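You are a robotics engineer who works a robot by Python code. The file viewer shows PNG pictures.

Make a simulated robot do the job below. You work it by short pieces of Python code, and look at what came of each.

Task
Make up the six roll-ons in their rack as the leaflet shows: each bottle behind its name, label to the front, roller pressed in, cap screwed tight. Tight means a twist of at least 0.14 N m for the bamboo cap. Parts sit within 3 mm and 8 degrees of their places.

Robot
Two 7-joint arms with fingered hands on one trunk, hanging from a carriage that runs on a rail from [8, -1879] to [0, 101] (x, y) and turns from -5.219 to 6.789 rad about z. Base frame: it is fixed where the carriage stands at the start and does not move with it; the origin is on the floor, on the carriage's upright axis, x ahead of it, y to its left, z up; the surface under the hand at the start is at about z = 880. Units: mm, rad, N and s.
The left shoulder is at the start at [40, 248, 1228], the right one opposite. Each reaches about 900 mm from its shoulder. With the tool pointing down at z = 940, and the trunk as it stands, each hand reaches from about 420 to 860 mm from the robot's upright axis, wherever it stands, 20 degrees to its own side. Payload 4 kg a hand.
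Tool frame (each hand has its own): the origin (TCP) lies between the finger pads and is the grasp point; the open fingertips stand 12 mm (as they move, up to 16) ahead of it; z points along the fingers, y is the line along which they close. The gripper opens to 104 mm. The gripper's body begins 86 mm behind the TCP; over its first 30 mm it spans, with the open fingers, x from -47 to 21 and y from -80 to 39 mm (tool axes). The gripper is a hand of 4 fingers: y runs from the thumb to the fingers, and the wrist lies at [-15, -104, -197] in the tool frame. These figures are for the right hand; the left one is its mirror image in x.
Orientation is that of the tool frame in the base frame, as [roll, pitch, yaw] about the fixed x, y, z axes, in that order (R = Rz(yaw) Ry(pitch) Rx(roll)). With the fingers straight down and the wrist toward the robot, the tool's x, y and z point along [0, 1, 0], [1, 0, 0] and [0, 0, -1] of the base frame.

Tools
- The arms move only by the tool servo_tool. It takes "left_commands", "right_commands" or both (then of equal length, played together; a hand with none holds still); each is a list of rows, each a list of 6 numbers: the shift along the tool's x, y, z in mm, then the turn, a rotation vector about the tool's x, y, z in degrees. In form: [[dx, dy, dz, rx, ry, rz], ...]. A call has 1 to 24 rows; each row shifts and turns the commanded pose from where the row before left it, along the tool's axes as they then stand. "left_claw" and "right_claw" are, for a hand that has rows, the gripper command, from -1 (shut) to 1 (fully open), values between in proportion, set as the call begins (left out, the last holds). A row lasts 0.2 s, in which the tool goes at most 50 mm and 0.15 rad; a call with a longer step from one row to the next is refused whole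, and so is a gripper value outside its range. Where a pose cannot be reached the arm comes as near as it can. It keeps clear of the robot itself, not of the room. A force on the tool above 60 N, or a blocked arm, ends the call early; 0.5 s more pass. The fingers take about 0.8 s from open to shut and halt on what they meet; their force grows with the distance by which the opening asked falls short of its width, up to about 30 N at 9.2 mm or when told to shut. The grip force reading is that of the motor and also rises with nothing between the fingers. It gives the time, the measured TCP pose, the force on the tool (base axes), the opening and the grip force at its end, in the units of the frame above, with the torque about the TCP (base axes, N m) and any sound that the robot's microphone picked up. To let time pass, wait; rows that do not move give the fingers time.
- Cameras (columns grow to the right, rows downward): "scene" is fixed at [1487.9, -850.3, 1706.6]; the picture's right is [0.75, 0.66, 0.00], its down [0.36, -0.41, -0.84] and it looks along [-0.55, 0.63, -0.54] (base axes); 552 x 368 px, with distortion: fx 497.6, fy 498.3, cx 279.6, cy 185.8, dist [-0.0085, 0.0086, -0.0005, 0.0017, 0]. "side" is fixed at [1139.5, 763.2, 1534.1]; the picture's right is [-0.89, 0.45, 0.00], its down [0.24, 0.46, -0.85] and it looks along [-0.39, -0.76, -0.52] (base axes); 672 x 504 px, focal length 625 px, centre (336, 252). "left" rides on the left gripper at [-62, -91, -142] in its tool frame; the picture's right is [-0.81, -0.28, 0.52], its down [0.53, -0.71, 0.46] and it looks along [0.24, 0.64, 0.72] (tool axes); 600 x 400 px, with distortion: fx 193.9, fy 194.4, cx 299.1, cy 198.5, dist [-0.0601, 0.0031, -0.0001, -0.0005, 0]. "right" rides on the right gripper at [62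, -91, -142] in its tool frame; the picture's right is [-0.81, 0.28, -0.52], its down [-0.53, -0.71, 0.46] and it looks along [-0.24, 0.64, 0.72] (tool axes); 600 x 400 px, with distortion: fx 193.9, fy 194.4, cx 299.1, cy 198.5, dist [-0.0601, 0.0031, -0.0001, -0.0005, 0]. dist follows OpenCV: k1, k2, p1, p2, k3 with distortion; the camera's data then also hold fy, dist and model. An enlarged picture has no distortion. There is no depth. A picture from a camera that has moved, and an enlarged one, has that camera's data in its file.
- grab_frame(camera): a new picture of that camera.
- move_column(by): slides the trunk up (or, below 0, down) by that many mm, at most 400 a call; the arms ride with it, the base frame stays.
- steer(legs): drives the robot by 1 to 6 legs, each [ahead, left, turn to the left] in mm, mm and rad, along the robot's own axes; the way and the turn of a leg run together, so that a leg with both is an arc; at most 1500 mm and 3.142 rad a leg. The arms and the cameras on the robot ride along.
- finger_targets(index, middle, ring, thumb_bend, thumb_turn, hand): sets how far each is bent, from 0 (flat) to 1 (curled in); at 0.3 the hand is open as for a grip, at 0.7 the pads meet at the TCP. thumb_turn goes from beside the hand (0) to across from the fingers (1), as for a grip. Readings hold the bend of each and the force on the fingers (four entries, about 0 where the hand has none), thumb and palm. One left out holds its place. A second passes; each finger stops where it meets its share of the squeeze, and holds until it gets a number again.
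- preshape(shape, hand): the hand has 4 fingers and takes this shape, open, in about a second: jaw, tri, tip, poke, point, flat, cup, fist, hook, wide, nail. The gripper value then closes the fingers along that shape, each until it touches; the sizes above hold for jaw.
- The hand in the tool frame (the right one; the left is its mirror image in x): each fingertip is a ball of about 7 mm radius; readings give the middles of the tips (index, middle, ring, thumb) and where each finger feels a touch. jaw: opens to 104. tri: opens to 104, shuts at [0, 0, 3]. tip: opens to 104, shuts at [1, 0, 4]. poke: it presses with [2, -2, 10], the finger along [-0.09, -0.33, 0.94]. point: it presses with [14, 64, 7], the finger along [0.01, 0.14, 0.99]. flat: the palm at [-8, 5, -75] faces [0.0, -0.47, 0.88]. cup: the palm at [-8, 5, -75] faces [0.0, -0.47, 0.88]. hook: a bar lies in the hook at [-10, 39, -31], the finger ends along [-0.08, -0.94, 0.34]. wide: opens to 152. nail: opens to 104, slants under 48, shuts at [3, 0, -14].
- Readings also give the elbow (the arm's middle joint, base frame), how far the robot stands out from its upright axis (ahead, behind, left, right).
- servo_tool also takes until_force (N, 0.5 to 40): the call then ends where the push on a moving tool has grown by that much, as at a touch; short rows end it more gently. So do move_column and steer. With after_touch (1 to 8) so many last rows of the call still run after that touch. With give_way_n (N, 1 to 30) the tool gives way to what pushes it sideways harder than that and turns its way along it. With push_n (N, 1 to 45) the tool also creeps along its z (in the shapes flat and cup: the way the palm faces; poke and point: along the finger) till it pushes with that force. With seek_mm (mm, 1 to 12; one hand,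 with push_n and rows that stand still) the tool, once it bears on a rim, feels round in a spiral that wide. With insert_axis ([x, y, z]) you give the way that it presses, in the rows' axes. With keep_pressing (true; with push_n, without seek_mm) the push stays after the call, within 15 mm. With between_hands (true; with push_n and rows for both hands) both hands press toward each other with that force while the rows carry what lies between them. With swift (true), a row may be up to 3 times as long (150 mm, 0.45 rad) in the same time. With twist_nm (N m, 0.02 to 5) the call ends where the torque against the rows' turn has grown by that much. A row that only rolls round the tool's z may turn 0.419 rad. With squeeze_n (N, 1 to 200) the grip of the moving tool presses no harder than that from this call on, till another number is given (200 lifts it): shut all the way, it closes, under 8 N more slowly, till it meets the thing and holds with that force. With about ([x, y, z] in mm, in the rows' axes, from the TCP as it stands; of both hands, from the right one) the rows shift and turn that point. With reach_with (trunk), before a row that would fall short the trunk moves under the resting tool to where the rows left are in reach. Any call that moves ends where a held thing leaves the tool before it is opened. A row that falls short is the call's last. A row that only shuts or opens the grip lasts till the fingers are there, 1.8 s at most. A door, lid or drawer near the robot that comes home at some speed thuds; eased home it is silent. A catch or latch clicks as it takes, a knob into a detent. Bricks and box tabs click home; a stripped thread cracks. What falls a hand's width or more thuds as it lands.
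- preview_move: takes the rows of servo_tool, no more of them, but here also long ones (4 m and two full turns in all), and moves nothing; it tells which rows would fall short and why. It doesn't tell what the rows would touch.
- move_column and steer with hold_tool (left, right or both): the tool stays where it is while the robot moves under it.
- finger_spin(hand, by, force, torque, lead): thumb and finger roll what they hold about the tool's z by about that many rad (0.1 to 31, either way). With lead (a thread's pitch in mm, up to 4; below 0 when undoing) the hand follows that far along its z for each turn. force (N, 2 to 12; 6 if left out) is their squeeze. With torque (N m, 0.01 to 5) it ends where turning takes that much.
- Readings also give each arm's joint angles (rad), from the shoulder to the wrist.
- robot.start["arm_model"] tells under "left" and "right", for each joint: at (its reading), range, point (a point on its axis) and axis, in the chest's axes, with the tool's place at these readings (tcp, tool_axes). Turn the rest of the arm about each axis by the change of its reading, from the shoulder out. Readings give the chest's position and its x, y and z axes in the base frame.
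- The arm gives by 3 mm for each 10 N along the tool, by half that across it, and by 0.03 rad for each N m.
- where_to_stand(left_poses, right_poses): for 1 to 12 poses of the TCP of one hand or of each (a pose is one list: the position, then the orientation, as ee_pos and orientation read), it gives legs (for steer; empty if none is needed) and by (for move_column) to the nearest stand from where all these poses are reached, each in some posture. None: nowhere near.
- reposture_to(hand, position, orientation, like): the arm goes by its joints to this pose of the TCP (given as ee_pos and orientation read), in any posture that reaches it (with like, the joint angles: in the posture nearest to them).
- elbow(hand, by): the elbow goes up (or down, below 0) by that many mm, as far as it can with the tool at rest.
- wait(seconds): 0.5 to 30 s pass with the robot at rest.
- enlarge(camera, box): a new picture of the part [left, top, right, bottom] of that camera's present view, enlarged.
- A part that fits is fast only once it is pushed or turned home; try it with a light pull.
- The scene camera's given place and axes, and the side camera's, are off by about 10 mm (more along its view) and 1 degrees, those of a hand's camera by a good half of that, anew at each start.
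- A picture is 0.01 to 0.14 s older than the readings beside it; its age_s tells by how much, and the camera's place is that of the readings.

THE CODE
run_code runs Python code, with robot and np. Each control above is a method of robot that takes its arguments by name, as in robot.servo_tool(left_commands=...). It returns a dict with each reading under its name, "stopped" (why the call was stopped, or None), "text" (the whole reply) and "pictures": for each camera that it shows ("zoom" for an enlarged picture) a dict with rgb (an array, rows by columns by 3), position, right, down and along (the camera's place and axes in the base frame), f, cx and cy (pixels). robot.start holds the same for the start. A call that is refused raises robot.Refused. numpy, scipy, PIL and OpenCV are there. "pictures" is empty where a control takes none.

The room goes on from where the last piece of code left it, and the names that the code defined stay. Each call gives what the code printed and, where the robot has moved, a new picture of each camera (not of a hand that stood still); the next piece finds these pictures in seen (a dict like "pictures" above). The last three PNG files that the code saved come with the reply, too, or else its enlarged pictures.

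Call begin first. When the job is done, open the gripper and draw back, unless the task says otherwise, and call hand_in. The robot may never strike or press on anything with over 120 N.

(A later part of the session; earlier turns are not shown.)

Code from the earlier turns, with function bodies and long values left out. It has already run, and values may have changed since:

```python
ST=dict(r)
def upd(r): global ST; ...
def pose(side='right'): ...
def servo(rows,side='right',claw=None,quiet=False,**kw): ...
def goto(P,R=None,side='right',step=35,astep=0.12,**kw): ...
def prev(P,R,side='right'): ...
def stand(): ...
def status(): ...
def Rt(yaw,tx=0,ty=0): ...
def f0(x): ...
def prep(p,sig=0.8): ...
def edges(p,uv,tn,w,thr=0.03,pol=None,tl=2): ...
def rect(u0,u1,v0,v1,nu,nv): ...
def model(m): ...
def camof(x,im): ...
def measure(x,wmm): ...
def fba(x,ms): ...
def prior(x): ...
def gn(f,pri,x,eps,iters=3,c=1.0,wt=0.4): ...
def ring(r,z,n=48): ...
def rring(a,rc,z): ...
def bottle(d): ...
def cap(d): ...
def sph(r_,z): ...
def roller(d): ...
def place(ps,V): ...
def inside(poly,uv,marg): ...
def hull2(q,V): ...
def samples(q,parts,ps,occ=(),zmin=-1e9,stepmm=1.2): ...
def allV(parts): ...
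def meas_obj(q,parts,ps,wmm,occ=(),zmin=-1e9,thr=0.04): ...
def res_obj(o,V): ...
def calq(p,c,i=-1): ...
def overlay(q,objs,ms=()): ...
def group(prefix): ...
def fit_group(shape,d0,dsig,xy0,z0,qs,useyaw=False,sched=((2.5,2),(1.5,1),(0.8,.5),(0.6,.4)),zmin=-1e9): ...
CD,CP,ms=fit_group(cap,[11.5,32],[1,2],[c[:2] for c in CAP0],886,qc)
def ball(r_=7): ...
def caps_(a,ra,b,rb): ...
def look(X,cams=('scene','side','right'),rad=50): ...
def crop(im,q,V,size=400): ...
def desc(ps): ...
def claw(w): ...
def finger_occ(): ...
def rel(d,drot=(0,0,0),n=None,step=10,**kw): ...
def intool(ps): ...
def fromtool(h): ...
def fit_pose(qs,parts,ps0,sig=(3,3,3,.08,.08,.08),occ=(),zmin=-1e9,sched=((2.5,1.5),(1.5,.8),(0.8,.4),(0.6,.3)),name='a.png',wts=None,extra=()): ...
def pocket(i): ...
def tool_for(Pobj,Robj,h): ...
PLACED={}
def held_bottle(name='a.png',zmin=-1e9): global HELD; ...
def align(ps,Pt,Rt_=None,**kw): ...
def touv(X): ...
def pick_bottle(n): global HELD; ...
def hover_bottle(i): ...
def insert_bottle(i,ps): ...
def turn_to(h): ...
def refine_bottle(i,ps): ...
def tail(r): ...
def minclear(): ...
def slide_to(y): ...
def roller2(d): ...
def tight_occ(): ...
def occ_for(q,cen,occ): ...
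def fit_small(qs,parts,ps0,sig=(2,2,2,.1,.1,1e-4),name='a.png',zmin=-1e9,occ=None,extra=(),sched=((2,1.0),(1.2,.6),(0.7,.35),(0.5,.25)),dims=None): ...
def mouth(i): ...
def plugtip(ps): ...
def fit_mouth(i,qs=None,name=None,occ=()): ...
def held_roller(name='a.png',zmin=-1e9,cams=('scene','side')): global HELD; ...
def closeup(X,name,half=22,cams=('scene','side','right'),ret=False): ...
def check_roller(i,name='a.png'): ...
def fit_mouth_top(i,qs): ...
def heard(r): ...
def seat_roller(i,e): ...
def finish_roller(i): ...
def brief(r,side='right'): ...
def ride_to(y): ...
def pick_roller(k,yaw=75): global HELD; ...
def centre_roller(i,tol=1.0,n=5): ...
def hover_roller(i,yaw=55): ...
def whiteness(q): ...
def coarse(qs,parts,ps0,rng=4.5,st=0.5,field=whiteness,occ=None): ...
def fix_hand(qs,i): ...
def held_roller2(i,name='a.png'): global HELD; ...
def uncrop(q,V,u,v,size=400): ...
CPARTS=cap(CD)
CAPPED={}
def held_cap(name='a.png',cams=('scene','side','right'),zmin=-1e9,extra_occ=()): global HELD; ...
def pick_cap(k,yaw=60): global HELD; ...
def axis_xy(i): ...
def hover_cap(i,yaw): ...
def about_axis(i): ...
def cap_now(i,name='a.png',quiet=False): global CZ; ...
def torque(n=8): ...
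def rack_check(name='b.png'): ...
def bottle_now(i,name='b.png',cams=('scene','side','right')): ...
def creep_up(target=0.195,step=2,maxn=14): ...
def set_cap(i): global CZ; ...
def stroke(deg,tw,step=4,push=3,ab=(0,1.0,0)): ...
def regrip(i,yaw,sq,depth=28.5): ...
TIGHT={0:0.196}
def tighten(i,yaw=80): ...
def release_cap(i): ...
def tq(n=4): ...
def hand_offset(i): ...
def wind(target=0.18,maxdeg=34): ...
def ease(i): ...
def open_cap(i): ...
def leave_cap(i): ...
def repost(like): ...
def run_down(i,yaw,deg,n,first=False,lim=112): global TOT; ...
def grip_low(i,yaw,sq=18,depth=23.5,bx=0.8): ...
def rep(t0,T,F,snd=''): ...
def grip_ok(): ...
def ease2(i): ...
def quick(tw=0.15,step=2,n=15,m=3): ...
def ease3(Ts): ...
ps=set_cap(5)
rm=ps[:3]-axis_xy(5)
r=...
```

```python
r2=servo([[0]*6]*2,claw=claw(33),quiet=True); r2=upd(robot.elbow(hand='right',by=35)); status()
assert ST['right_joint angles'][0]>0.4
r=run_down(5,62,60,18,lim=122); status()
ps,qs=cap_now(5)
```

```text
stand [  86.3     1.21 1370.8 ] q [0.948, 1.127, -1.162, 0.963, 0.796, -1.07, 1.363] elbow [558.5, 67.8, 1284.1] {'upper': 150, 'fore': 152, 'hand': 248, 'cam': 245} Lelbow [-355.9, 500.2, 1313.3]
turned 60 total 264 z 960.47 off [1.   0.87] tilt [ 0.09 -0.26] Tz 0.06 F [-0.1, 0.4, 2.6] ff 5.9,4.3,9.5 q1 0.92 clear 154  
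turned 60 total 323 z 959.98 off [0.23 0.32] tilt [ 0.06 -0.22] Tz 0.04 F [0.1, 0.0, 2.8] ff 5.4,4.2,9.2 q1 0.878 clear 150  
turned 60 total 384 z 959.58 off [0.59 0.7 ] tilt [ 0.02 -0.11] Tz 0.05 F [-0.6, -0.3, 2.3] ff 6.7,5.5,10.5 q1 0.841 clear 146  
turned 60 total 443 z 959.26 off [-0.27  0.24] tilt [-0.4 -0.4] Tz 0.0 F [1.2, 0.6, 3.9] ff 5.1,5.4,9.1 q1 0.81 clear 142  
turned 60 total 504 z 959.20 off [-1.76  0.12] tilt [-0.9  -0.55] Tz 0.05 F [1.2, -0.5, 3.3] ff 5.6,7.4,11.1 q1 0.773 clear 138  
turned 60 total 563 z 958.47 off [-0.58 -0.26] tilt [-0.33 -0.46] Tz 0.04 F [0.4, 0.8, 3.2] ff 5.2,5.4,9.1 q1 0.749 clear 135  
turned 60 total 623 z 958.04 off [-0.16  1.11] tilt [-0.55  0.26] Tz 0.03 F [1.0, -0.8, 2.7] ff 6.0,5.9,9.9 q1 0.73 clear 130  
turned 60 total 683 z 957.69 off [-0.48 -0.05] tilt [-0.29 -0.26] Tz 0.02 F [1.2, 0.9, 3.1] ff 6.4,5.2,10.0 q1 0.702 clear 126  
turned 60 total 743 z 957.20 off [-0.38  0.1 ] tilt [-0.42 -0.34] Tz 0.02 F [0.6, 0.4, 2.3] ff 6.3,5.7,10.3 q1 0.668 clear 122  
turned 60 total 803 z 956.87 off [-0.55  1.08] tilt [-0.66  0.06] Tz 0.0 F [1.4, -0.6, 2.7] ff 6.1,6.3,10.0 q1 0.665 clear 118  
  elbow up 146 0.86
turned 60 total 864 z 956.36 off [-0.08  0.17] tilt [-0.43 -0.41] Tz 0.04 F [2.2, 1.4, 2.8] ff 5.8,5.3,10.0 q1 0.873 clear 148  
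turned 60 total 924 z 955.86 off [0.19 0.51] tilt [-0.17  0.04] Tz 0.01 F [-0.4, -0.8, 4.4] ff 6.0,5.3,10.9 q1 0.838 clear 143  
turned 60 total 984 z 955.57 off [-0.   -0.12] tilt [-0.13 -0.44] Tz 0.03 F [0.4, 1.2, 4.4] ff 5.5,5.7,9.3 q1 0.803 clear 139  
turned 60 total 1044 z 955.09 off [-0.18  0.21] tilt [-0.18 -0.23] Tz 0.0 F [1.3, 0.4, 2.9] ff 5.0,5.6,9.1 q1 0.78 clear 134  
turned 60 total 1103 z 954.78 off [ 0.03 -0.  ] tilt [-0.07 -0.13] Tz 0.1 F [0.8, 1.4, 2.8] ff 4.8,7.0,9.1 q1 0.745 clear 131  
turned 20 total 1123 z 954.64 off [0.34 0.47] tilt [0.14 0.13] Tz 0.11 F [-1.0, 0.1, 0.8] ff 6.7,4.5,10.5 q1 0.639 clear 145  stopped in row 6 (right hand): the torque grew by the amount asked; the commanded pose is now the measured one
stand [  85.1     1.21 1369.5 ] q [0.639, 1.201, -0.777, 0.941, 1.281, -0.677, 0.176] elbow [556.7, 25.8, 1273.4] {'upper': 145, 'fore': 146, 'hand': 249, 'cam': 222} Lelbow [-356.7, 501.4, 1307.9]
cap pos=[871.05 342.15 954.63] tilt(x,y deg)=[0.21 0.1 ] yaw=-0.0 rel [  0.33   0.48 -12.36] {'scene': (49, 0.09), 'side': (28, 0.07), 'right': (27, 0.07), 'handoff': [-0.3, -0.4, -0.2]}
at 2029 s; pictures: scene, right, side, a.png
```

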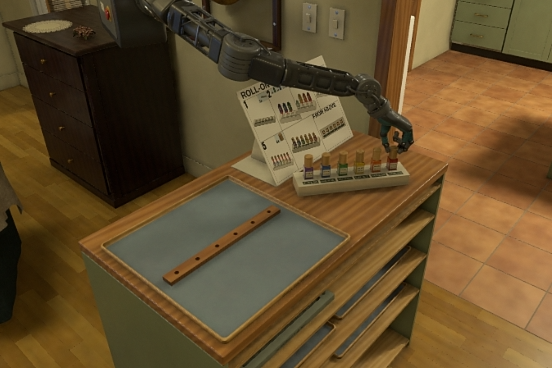

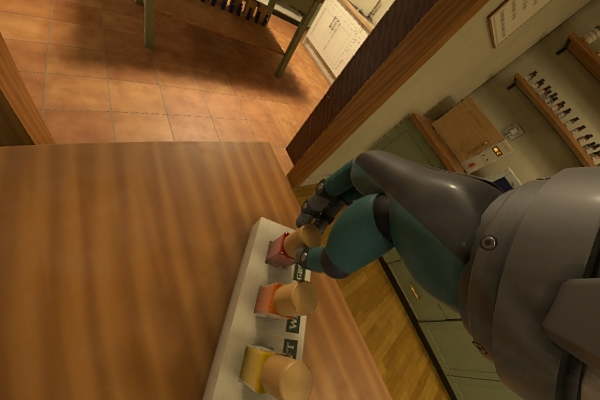

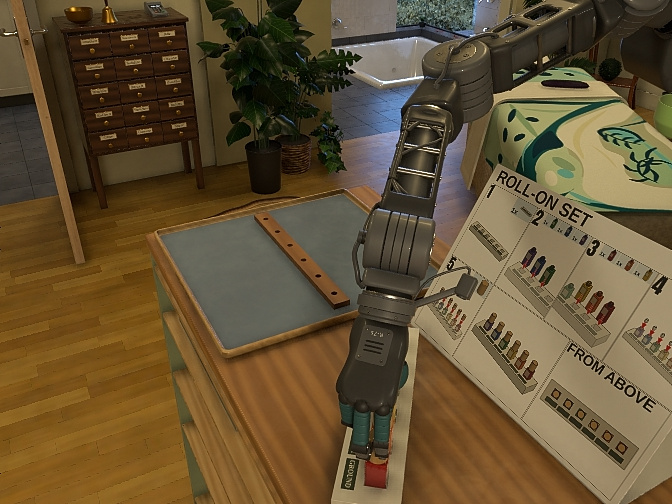

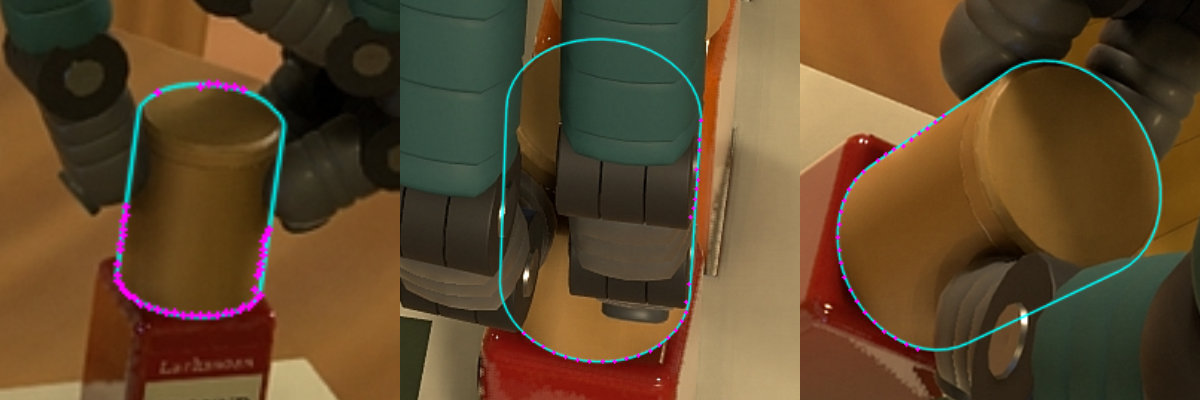

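```python
r=servo([[0,0,0,0,0,-2.0]]*2,about=[0,1.0,0],quiet=True); print(r['right_wrist_torque'])
open_cap(5); r=rel([0,0,2],n=1,quiet=True); r2=upd(robot.elbow(hand='right',by=30)); status()
assert ST['right_joint angles'][0]>0.4
ps,qs=cap_now(5,name=None); CZ=954.75
r=grip_low(5,21,sq=18,bx=2.6); status()
Ts=quick(0.17,m=3)
ok=grip_ok()
if ok:
    ease3(Ts); open_cap(5)
print(ok,ST['right_fingertips']); status()
```

```text
[0.0, -0.02, 0.09]
P=[872.8 339.9 981.5] yaw=45.9 F=[0.4, -0.6, 0.5] Tz=0.03 w=34.2 g=0.1 ff=[0.1, 0.0, 0.1, 0.1, 0.0, 0.0]  
stand [  85.3     1.21 1371.3 ] q [0.85, 1.246, -1.133, 0.911, 1.531, -0.592, 0.042] elbow [562.3, 28.1, 1293.3] {'upper': 165, 'fore': 167, 'hand': 250, 'cam': 225} Lelbow [-358.2, 501.3, 1312.9]
cap pos=[870.95 341.8  954.94] tilt(x,y deg)=[0.36 0.2 ] yaw=-0.0 rel [  0.22   0.12 -12.06] {'scene': (74, 0.06), 'side': (9, 0.13), 'right': (39, 0.06), 'handoff': [-0.1, -0.4, -0.1]}
no-load T -0.002 [ 0.3  0.1 -0.1]
[[9.4, 15.5, 4.3], [-8.7, 14.9, 2.9], [-24.4, -5.7, -63.0], [0.1, -16.1, 3.0]] [8.0, 8.0, 0.0, 0.0, 15.4, 0.0] [-0.6, 0.5, 0.3] centring (tool) [-0.1  0.4]
stand [  85.4     1.21 1371.2 ] q [0.887, 1.236, -1.197, 1.021, 1.009, -0.733, 0.897] elbow [562.5, 35.0, 1293.6] {'upper': 164, 'fore': 164, 'hand': 245, 'cam': 220} Lelbow [-358.2, 501.3, 1312.9]
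stopped in row 10 (right hand): the torque grew by the amount asked; the commanded pose is now the measured one
3.3s yaw 3.9 T 0.140 F [-0.4  0.5 -0.1] ff 11.0,8.5,16.3 idx [8.8, 13.2, 4.0] thumb [-1.1, -16.1, 2.9] g 18.0 
3.6s yaw 3.9 T 0.220 F [1.2 1.9 0.3] ff 11.2,8.3,16.4 idx [8.8, 13.2, 4.0] thumb [-1.1, -16.1, 2.9] g 18.5 
3.9s yaw 3.9 T 0.170 F [ 0.9  1.2 -0.7] ff 11.0,8.3,16.5 idx [8.7, 15.3, 4.1] thumb [-1.1, -16.1, 2.9] g 17.9 
4.2s yaw 3.9 T 0.200 F [0.8 1.6 0. ] ff 11.7,8.3,16.1 idx [8.7, 15.3, 4.1] thumb [0.1, -16.1, 3.2] g 17.7 
mean T 0.182
 ease 8.0 0.16 
 ease 10.1 0.06 
P=[868.8 339.5 975.9] yaw=9.8 F=[-0.4, -1.0, -0.3] Tz=-0.01 w=31.9 g=0.1 ff=[0.1, 0.0, 0.0, 0.0, 0.2, 0.1]  
True [[8.3, 23.3, 3.9], [-8.0, 23.4, 4.5], [-25.6, -7.1, -57.4], [1.3, -23.9, 3.0]]
stand [  85.4     1.21 1370.9 ] q [0.935, 1.203, -1.239, 1.012, 0.904, -0.853, 1.147] elbow [561.9, 47.6, 1294.5] {'upper': 160, 'fore': 162, 'hand': 245, 'cam': 227} Lelbow [-357.8, 497.9, 1309.7]
at 2046 s; pictures: scene, right, side, 2840_zoom.png, 2841_zoom.png, 2843_zoom.png
```

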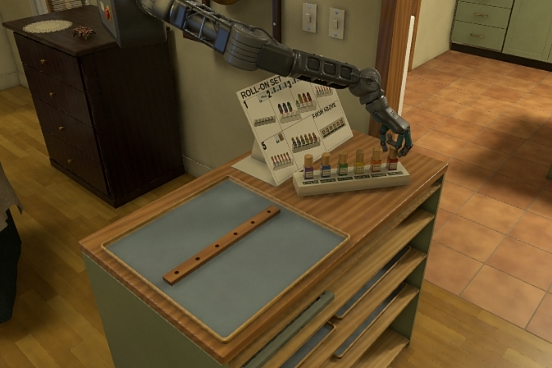

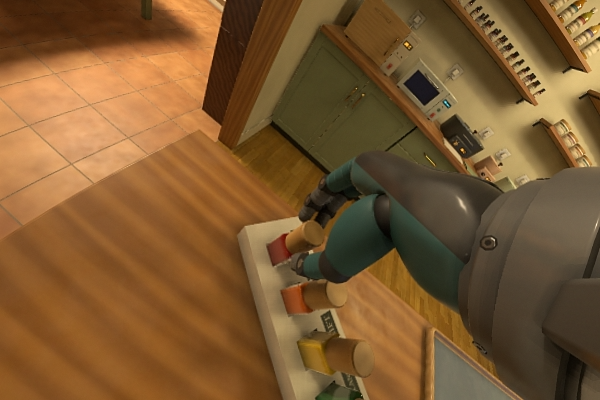

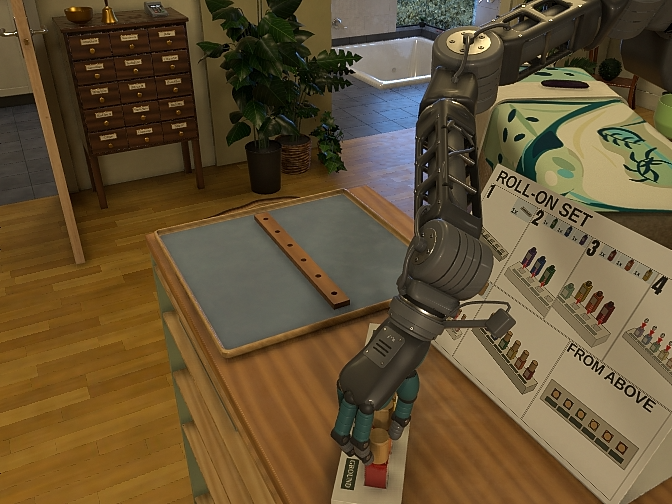

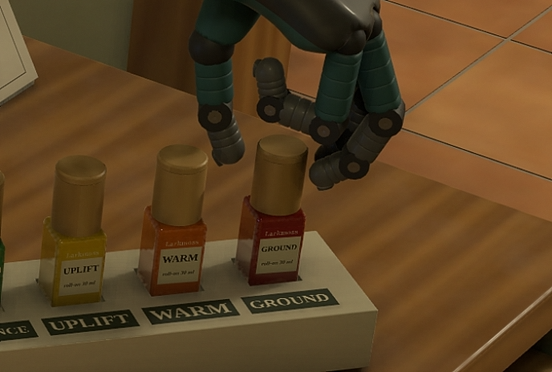

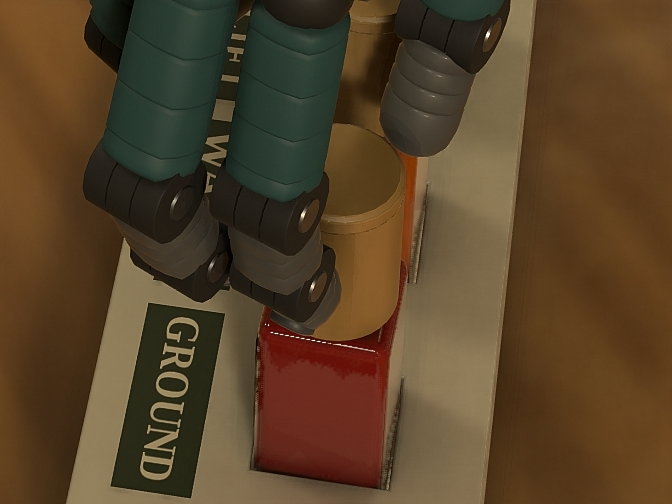

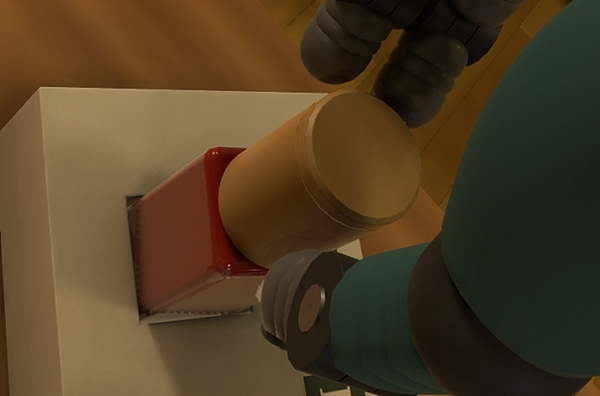

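```python
TIGHT[5]=0.182
leave_cap(5)
r=goto((865,290,1075),Rt(50)); status(); assert not r['stopped']
turn_to(1.0)
r=goto((850,150,1090),Rt(55)); status(); assert not r['stopped']
turn_to(0.8)
r=goto((820,20,1110),Rt(52),claw=1); status(); assert not r['stopped']
ride_to(-120)
print('---')
for i in range(6):
    CZ=954.75
    pb,dy=bottle_now(i,name=None,cams=('scene','side')); PLACED[i]=pb
    M=axis_xy(i); qs=look(np.r_[M[:2],965],rad=40,cams=('scene','side'))
    ps,info=fit_pose(qs,CPARTS,np.r_[M[:2],CZ,0,0,0],sig=(1.5,1.5,1.5,.03,.03,1e-4),occ=[place(p,allV(CPARTS)) for j,p in CAPPED.items() if j!=i],name=None)
    print('   cap',desc(ps),'rel',(ps[:3]-M).round(2),'torque',TIGHT[i])
rack_check(name=None)
```

```text
bottle 5 pos=[871.25 341.43 893.88] tilt(x,y deg)=[-0.26  0.29] yaw=-39.5 off pocket [-0.42  0.71] yaw off -1.8 {'scene': (108, 0.05), 'side': (20, 0.24), 'right': (23, 0.42), 'handoff': [-0.1, -0.2, -0.0]}
cap pos=[870.88 342.2  954.77] tilt(x,y deg)=[0.43 0.19] yaw=-0.0 rel [ -0.03   0.4  -12.29] {'scene': (91, 0.12), 'side': (73, 0.08), 'right': (56, 0.1), 'handoff': [-0.6, -1.0, 0.0]}
P=[ 865.3  287.7 1076.1] yaw=50.0 F=[-0.2, 0.3, 0.2] Tz=0.02 w=32.7 g=0.1 ff=[0.2, 0.0, 0.0, 0.0, 0.0, 0.1]  
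stand [  85.3     1.21 1370.9 ] q [0.89, 1.531, -1.143, 1.19, 1.66, -0.679, -0.026] elbow [560.6, -42.2, 1354.5] {'upper': 231, 'fore': 234, 'hand': 288, 'cam': 266} Lelbow [-357.8, 497.9, 1309.7]
stand [  86.5    1.  1369.2] q [1.131, 1.134, -1.164, 0.991, 1.459, -0.826, -0.068] elbow [550.9, -40.3, 1311.0] {'upper': 201, 'fore': 198, 'hand': 288, 'cam': 265} Lelbow [-264.3, 569.3, 1310.0]
P=[ 849.5  148.3 1091.3] yaw=55.0 F=[0.4, -1.0, 0.9] Tz=0.02 w=32.7 g=0.0 ff=[0.0, 0.0, 0.1, 0.1, 0.0, 0.0]  
stand [  86.4    1.  1369.2] q [0.925, 1.527, -1.117, 1.269, 1.799, -0.757, -0.326] elbow [524.7, -153.3, 1357.0] {'upper': 284, 'fore': 269, 'hand': 282, 'cam': 263} Lelbow [-264.3, 569.3, 1310.0]
stand [  85.5    0.8 1370.1] q [1.093, 1.133, -1.075, 1.07, 1.578, -0.911, -0.34] elbow [512.7, -148.5, 1311.7] {'upper': 266, 'fore': 243, 'hand': 281, 'cam': 262} Lelbow [-166.3, 607.4, 1311.8]
P=[ 818.9   19.6 1110. ] yaw=52.3 F=[-0.9, -0.3, 1.0] Tz=0.06 w=96.4 g=0.0 ff=[0.1, 0.0, 0.0, 0.1, 0.0, 0.0]  
stand [  85.6    0.8 1370.1] q [0.897, 1.529, -1.042, 1.363, 1.81, -0.806, -0.394] elbow [466.8, -252.7, 1356.2] {'upper': 349, 'fore': 318, 'hand': 269, 'cam': 257} Lelbow [-166.3, 607.4, 1311.8]
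P=[ 818.3 -187.3 1110.4] yaw=51.7 F=[-0.5, 0.5, 0.5] Tz=0.02 w=96.4 g=0.0 ff=[0.0, 0.0, 0.0, 0.0, 0.0, 0.1]  
stand [-118.8    0.8 1370.9] q [0.897, 1.529, -1.044, 1.367, 1.801, -0.805, -0.379] elbow [465.3, -459.7, 1357.0] {'upper': 491, 'fore': 467, 'hand': 366, 'cam': 376} Lelbow [-161.2, 401.5, 1310.1]
>> 
---
bottle 0 pos=[711.18 136.91 893.29] tilt(x,y deg)=[0.29 0.11] yaw=-38.2 off pocket [-0.26 -0.83] yaw off -0.5 {'scene': (102, 0.05), 'side': (11, 0.03), 'handoff': [0.0, 0.0, 0.0]}
   cap pos=[711.72 136.66 954.71] tilt(x,y deg)=[0.39 0.03] yaw=-0.0 rel [  0.18  -0.39 -11.77] torque 0.196
bottle 1 pos=[743.56 177.12 893.68] tilt(x,y deg)=[0.15 0.12] yaw=-38.4 off pocket [-0.62  0.19] yaw off -0.6 {'scene': (105, 0.04), 'handoff': [0.0, 0.0, 0.0]}
   cap pos=[743.75 177.47 954.72] tilt(x,y deg)=[-0.05 -0.22] yaw=-0.0 rel [  0.     0.21 -12.14] torque 0.186
bottle 2 pos=[775.35 218.55 893.76] tilt(x,y deg)=[0.04 0.06] yaw=-39.5 off pocket [-0.37 -0.  ] yaw off -1.7 {'scene': (106, 0.03), 'handoff': [0.0, 0.0, 0.0]}
   cap pos=[775.49 218.83 954.82] tilt(x,y deg)=[0.27 0.06] yaw=-0.0 rel [  0.09   0.2  -12.12] torque 0.178
bottle 3 pos=[807.43 259.11 893.51] tilt(x,y deg)=[0.16 0.14] yaw=-36.7 off pocket [-0.64  0.57] yaw off 1.0 {'scene': (102, 0.04), 'handoff': [0.0, 0.0, 0.0]}
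   cap pos=[807.53 259.2  954.83] tilt(x,y deg)=[ 0.39 -0.  ] yaw=0.0 rel [ -0.1   -0.08 -11.87] torque 0.182
bottle 4 pos=[839.13 300.59 893.78] tilt(x,y deg)=[-0.01  0.11] yaw=-39.7 off pocket [-0.4   0.28] yaw off -2.0 {'scene': (107, 0.04), 'side': (6, 0.18), 'handoff': [0.0, 0.0, 0.0]}
   cap pos=[839.22 301.1  954.79] tilt(x,y deg)=[0.18 0.13] yaw=-0.0 rel [  0.1    0.36 -12.18] torque 0.182
bottle 5 pos=[871.25 341.4  893.9 ] tilt(x,y deg)=[-0.23  0.32] yaw=-39.6 off pocket [-0.44  0.73] yaw off -1.9 {'scene': (108, 0.05), 'side': (21, 0.3), 'handoff': [0.0, 0.0, 0.0]}
   cap pos=[871.07 342.39 954.81] tilt(x,y deg)=[-0.05 -0.33] yaw=-0.0 rel [  0.11   0.58 -12.27] torque 0.182
rack shift [-0.04 -0.12] turn deg -0.02 res 0.1 322
at 2064 s; pictures: scene, right, left, side, b.png
```

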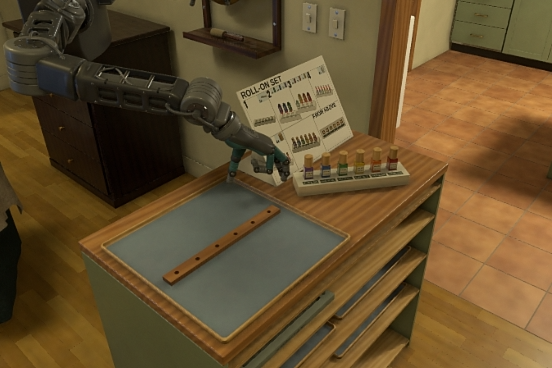

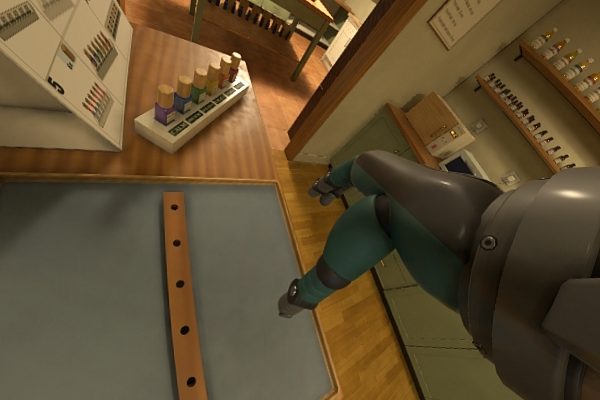

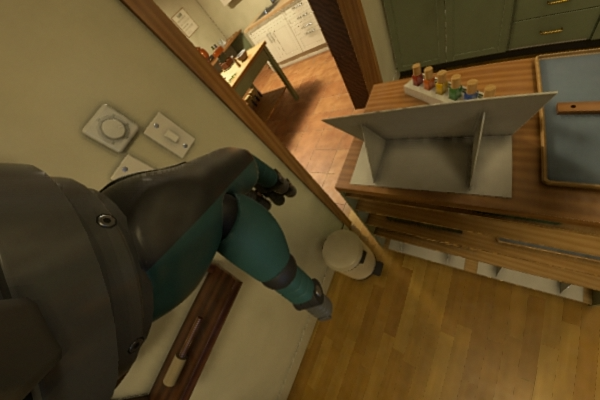

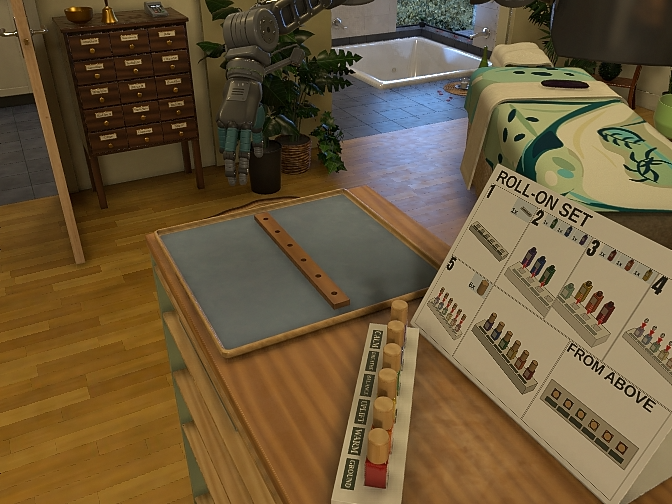

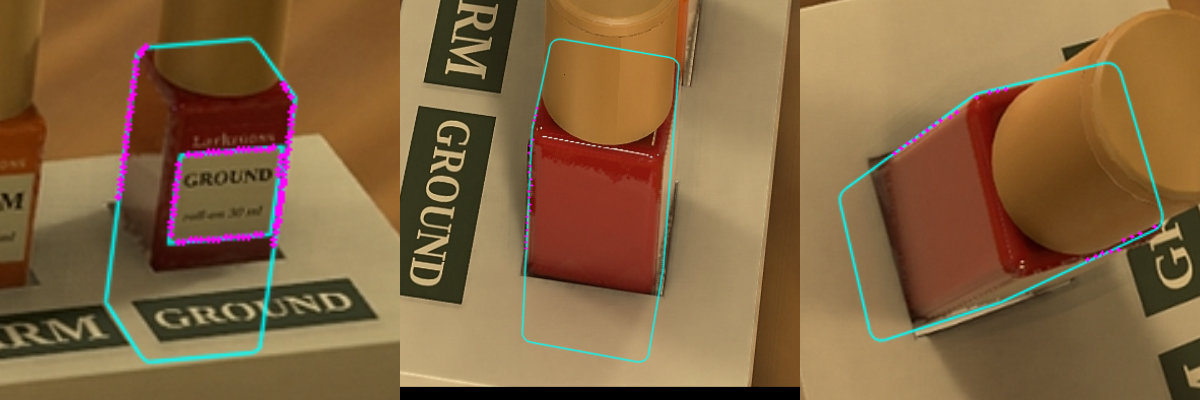

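```python
a=robot.enlarge(camera='scene',box=[286,128,418,216])
b=robot.enlarge(camera='side',box=[410,160,672,460])
c=robot.enlarge(camera='scene',box=[225,48,375,190])
```

```text
at 2066 s; pictures: 2905_zoom.png, 2906_zoom.png, 2907_zoom.png
```

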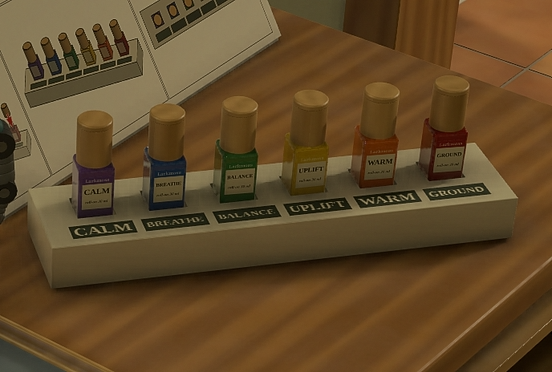

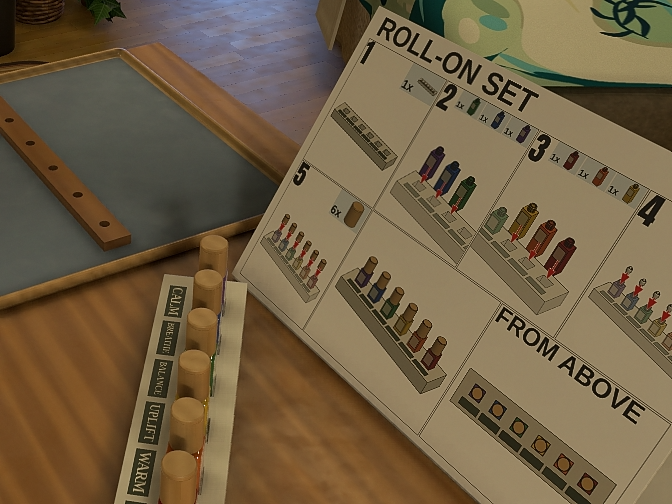

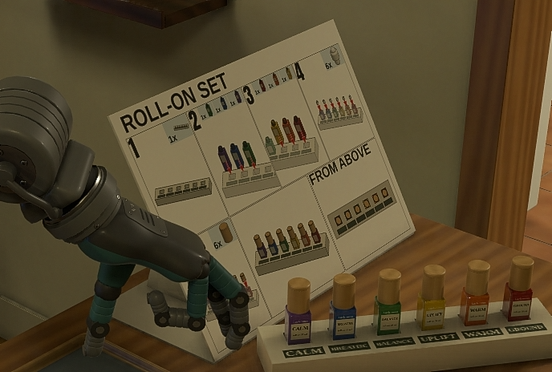

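Request:
hand_in()

```text
Handed in.
```

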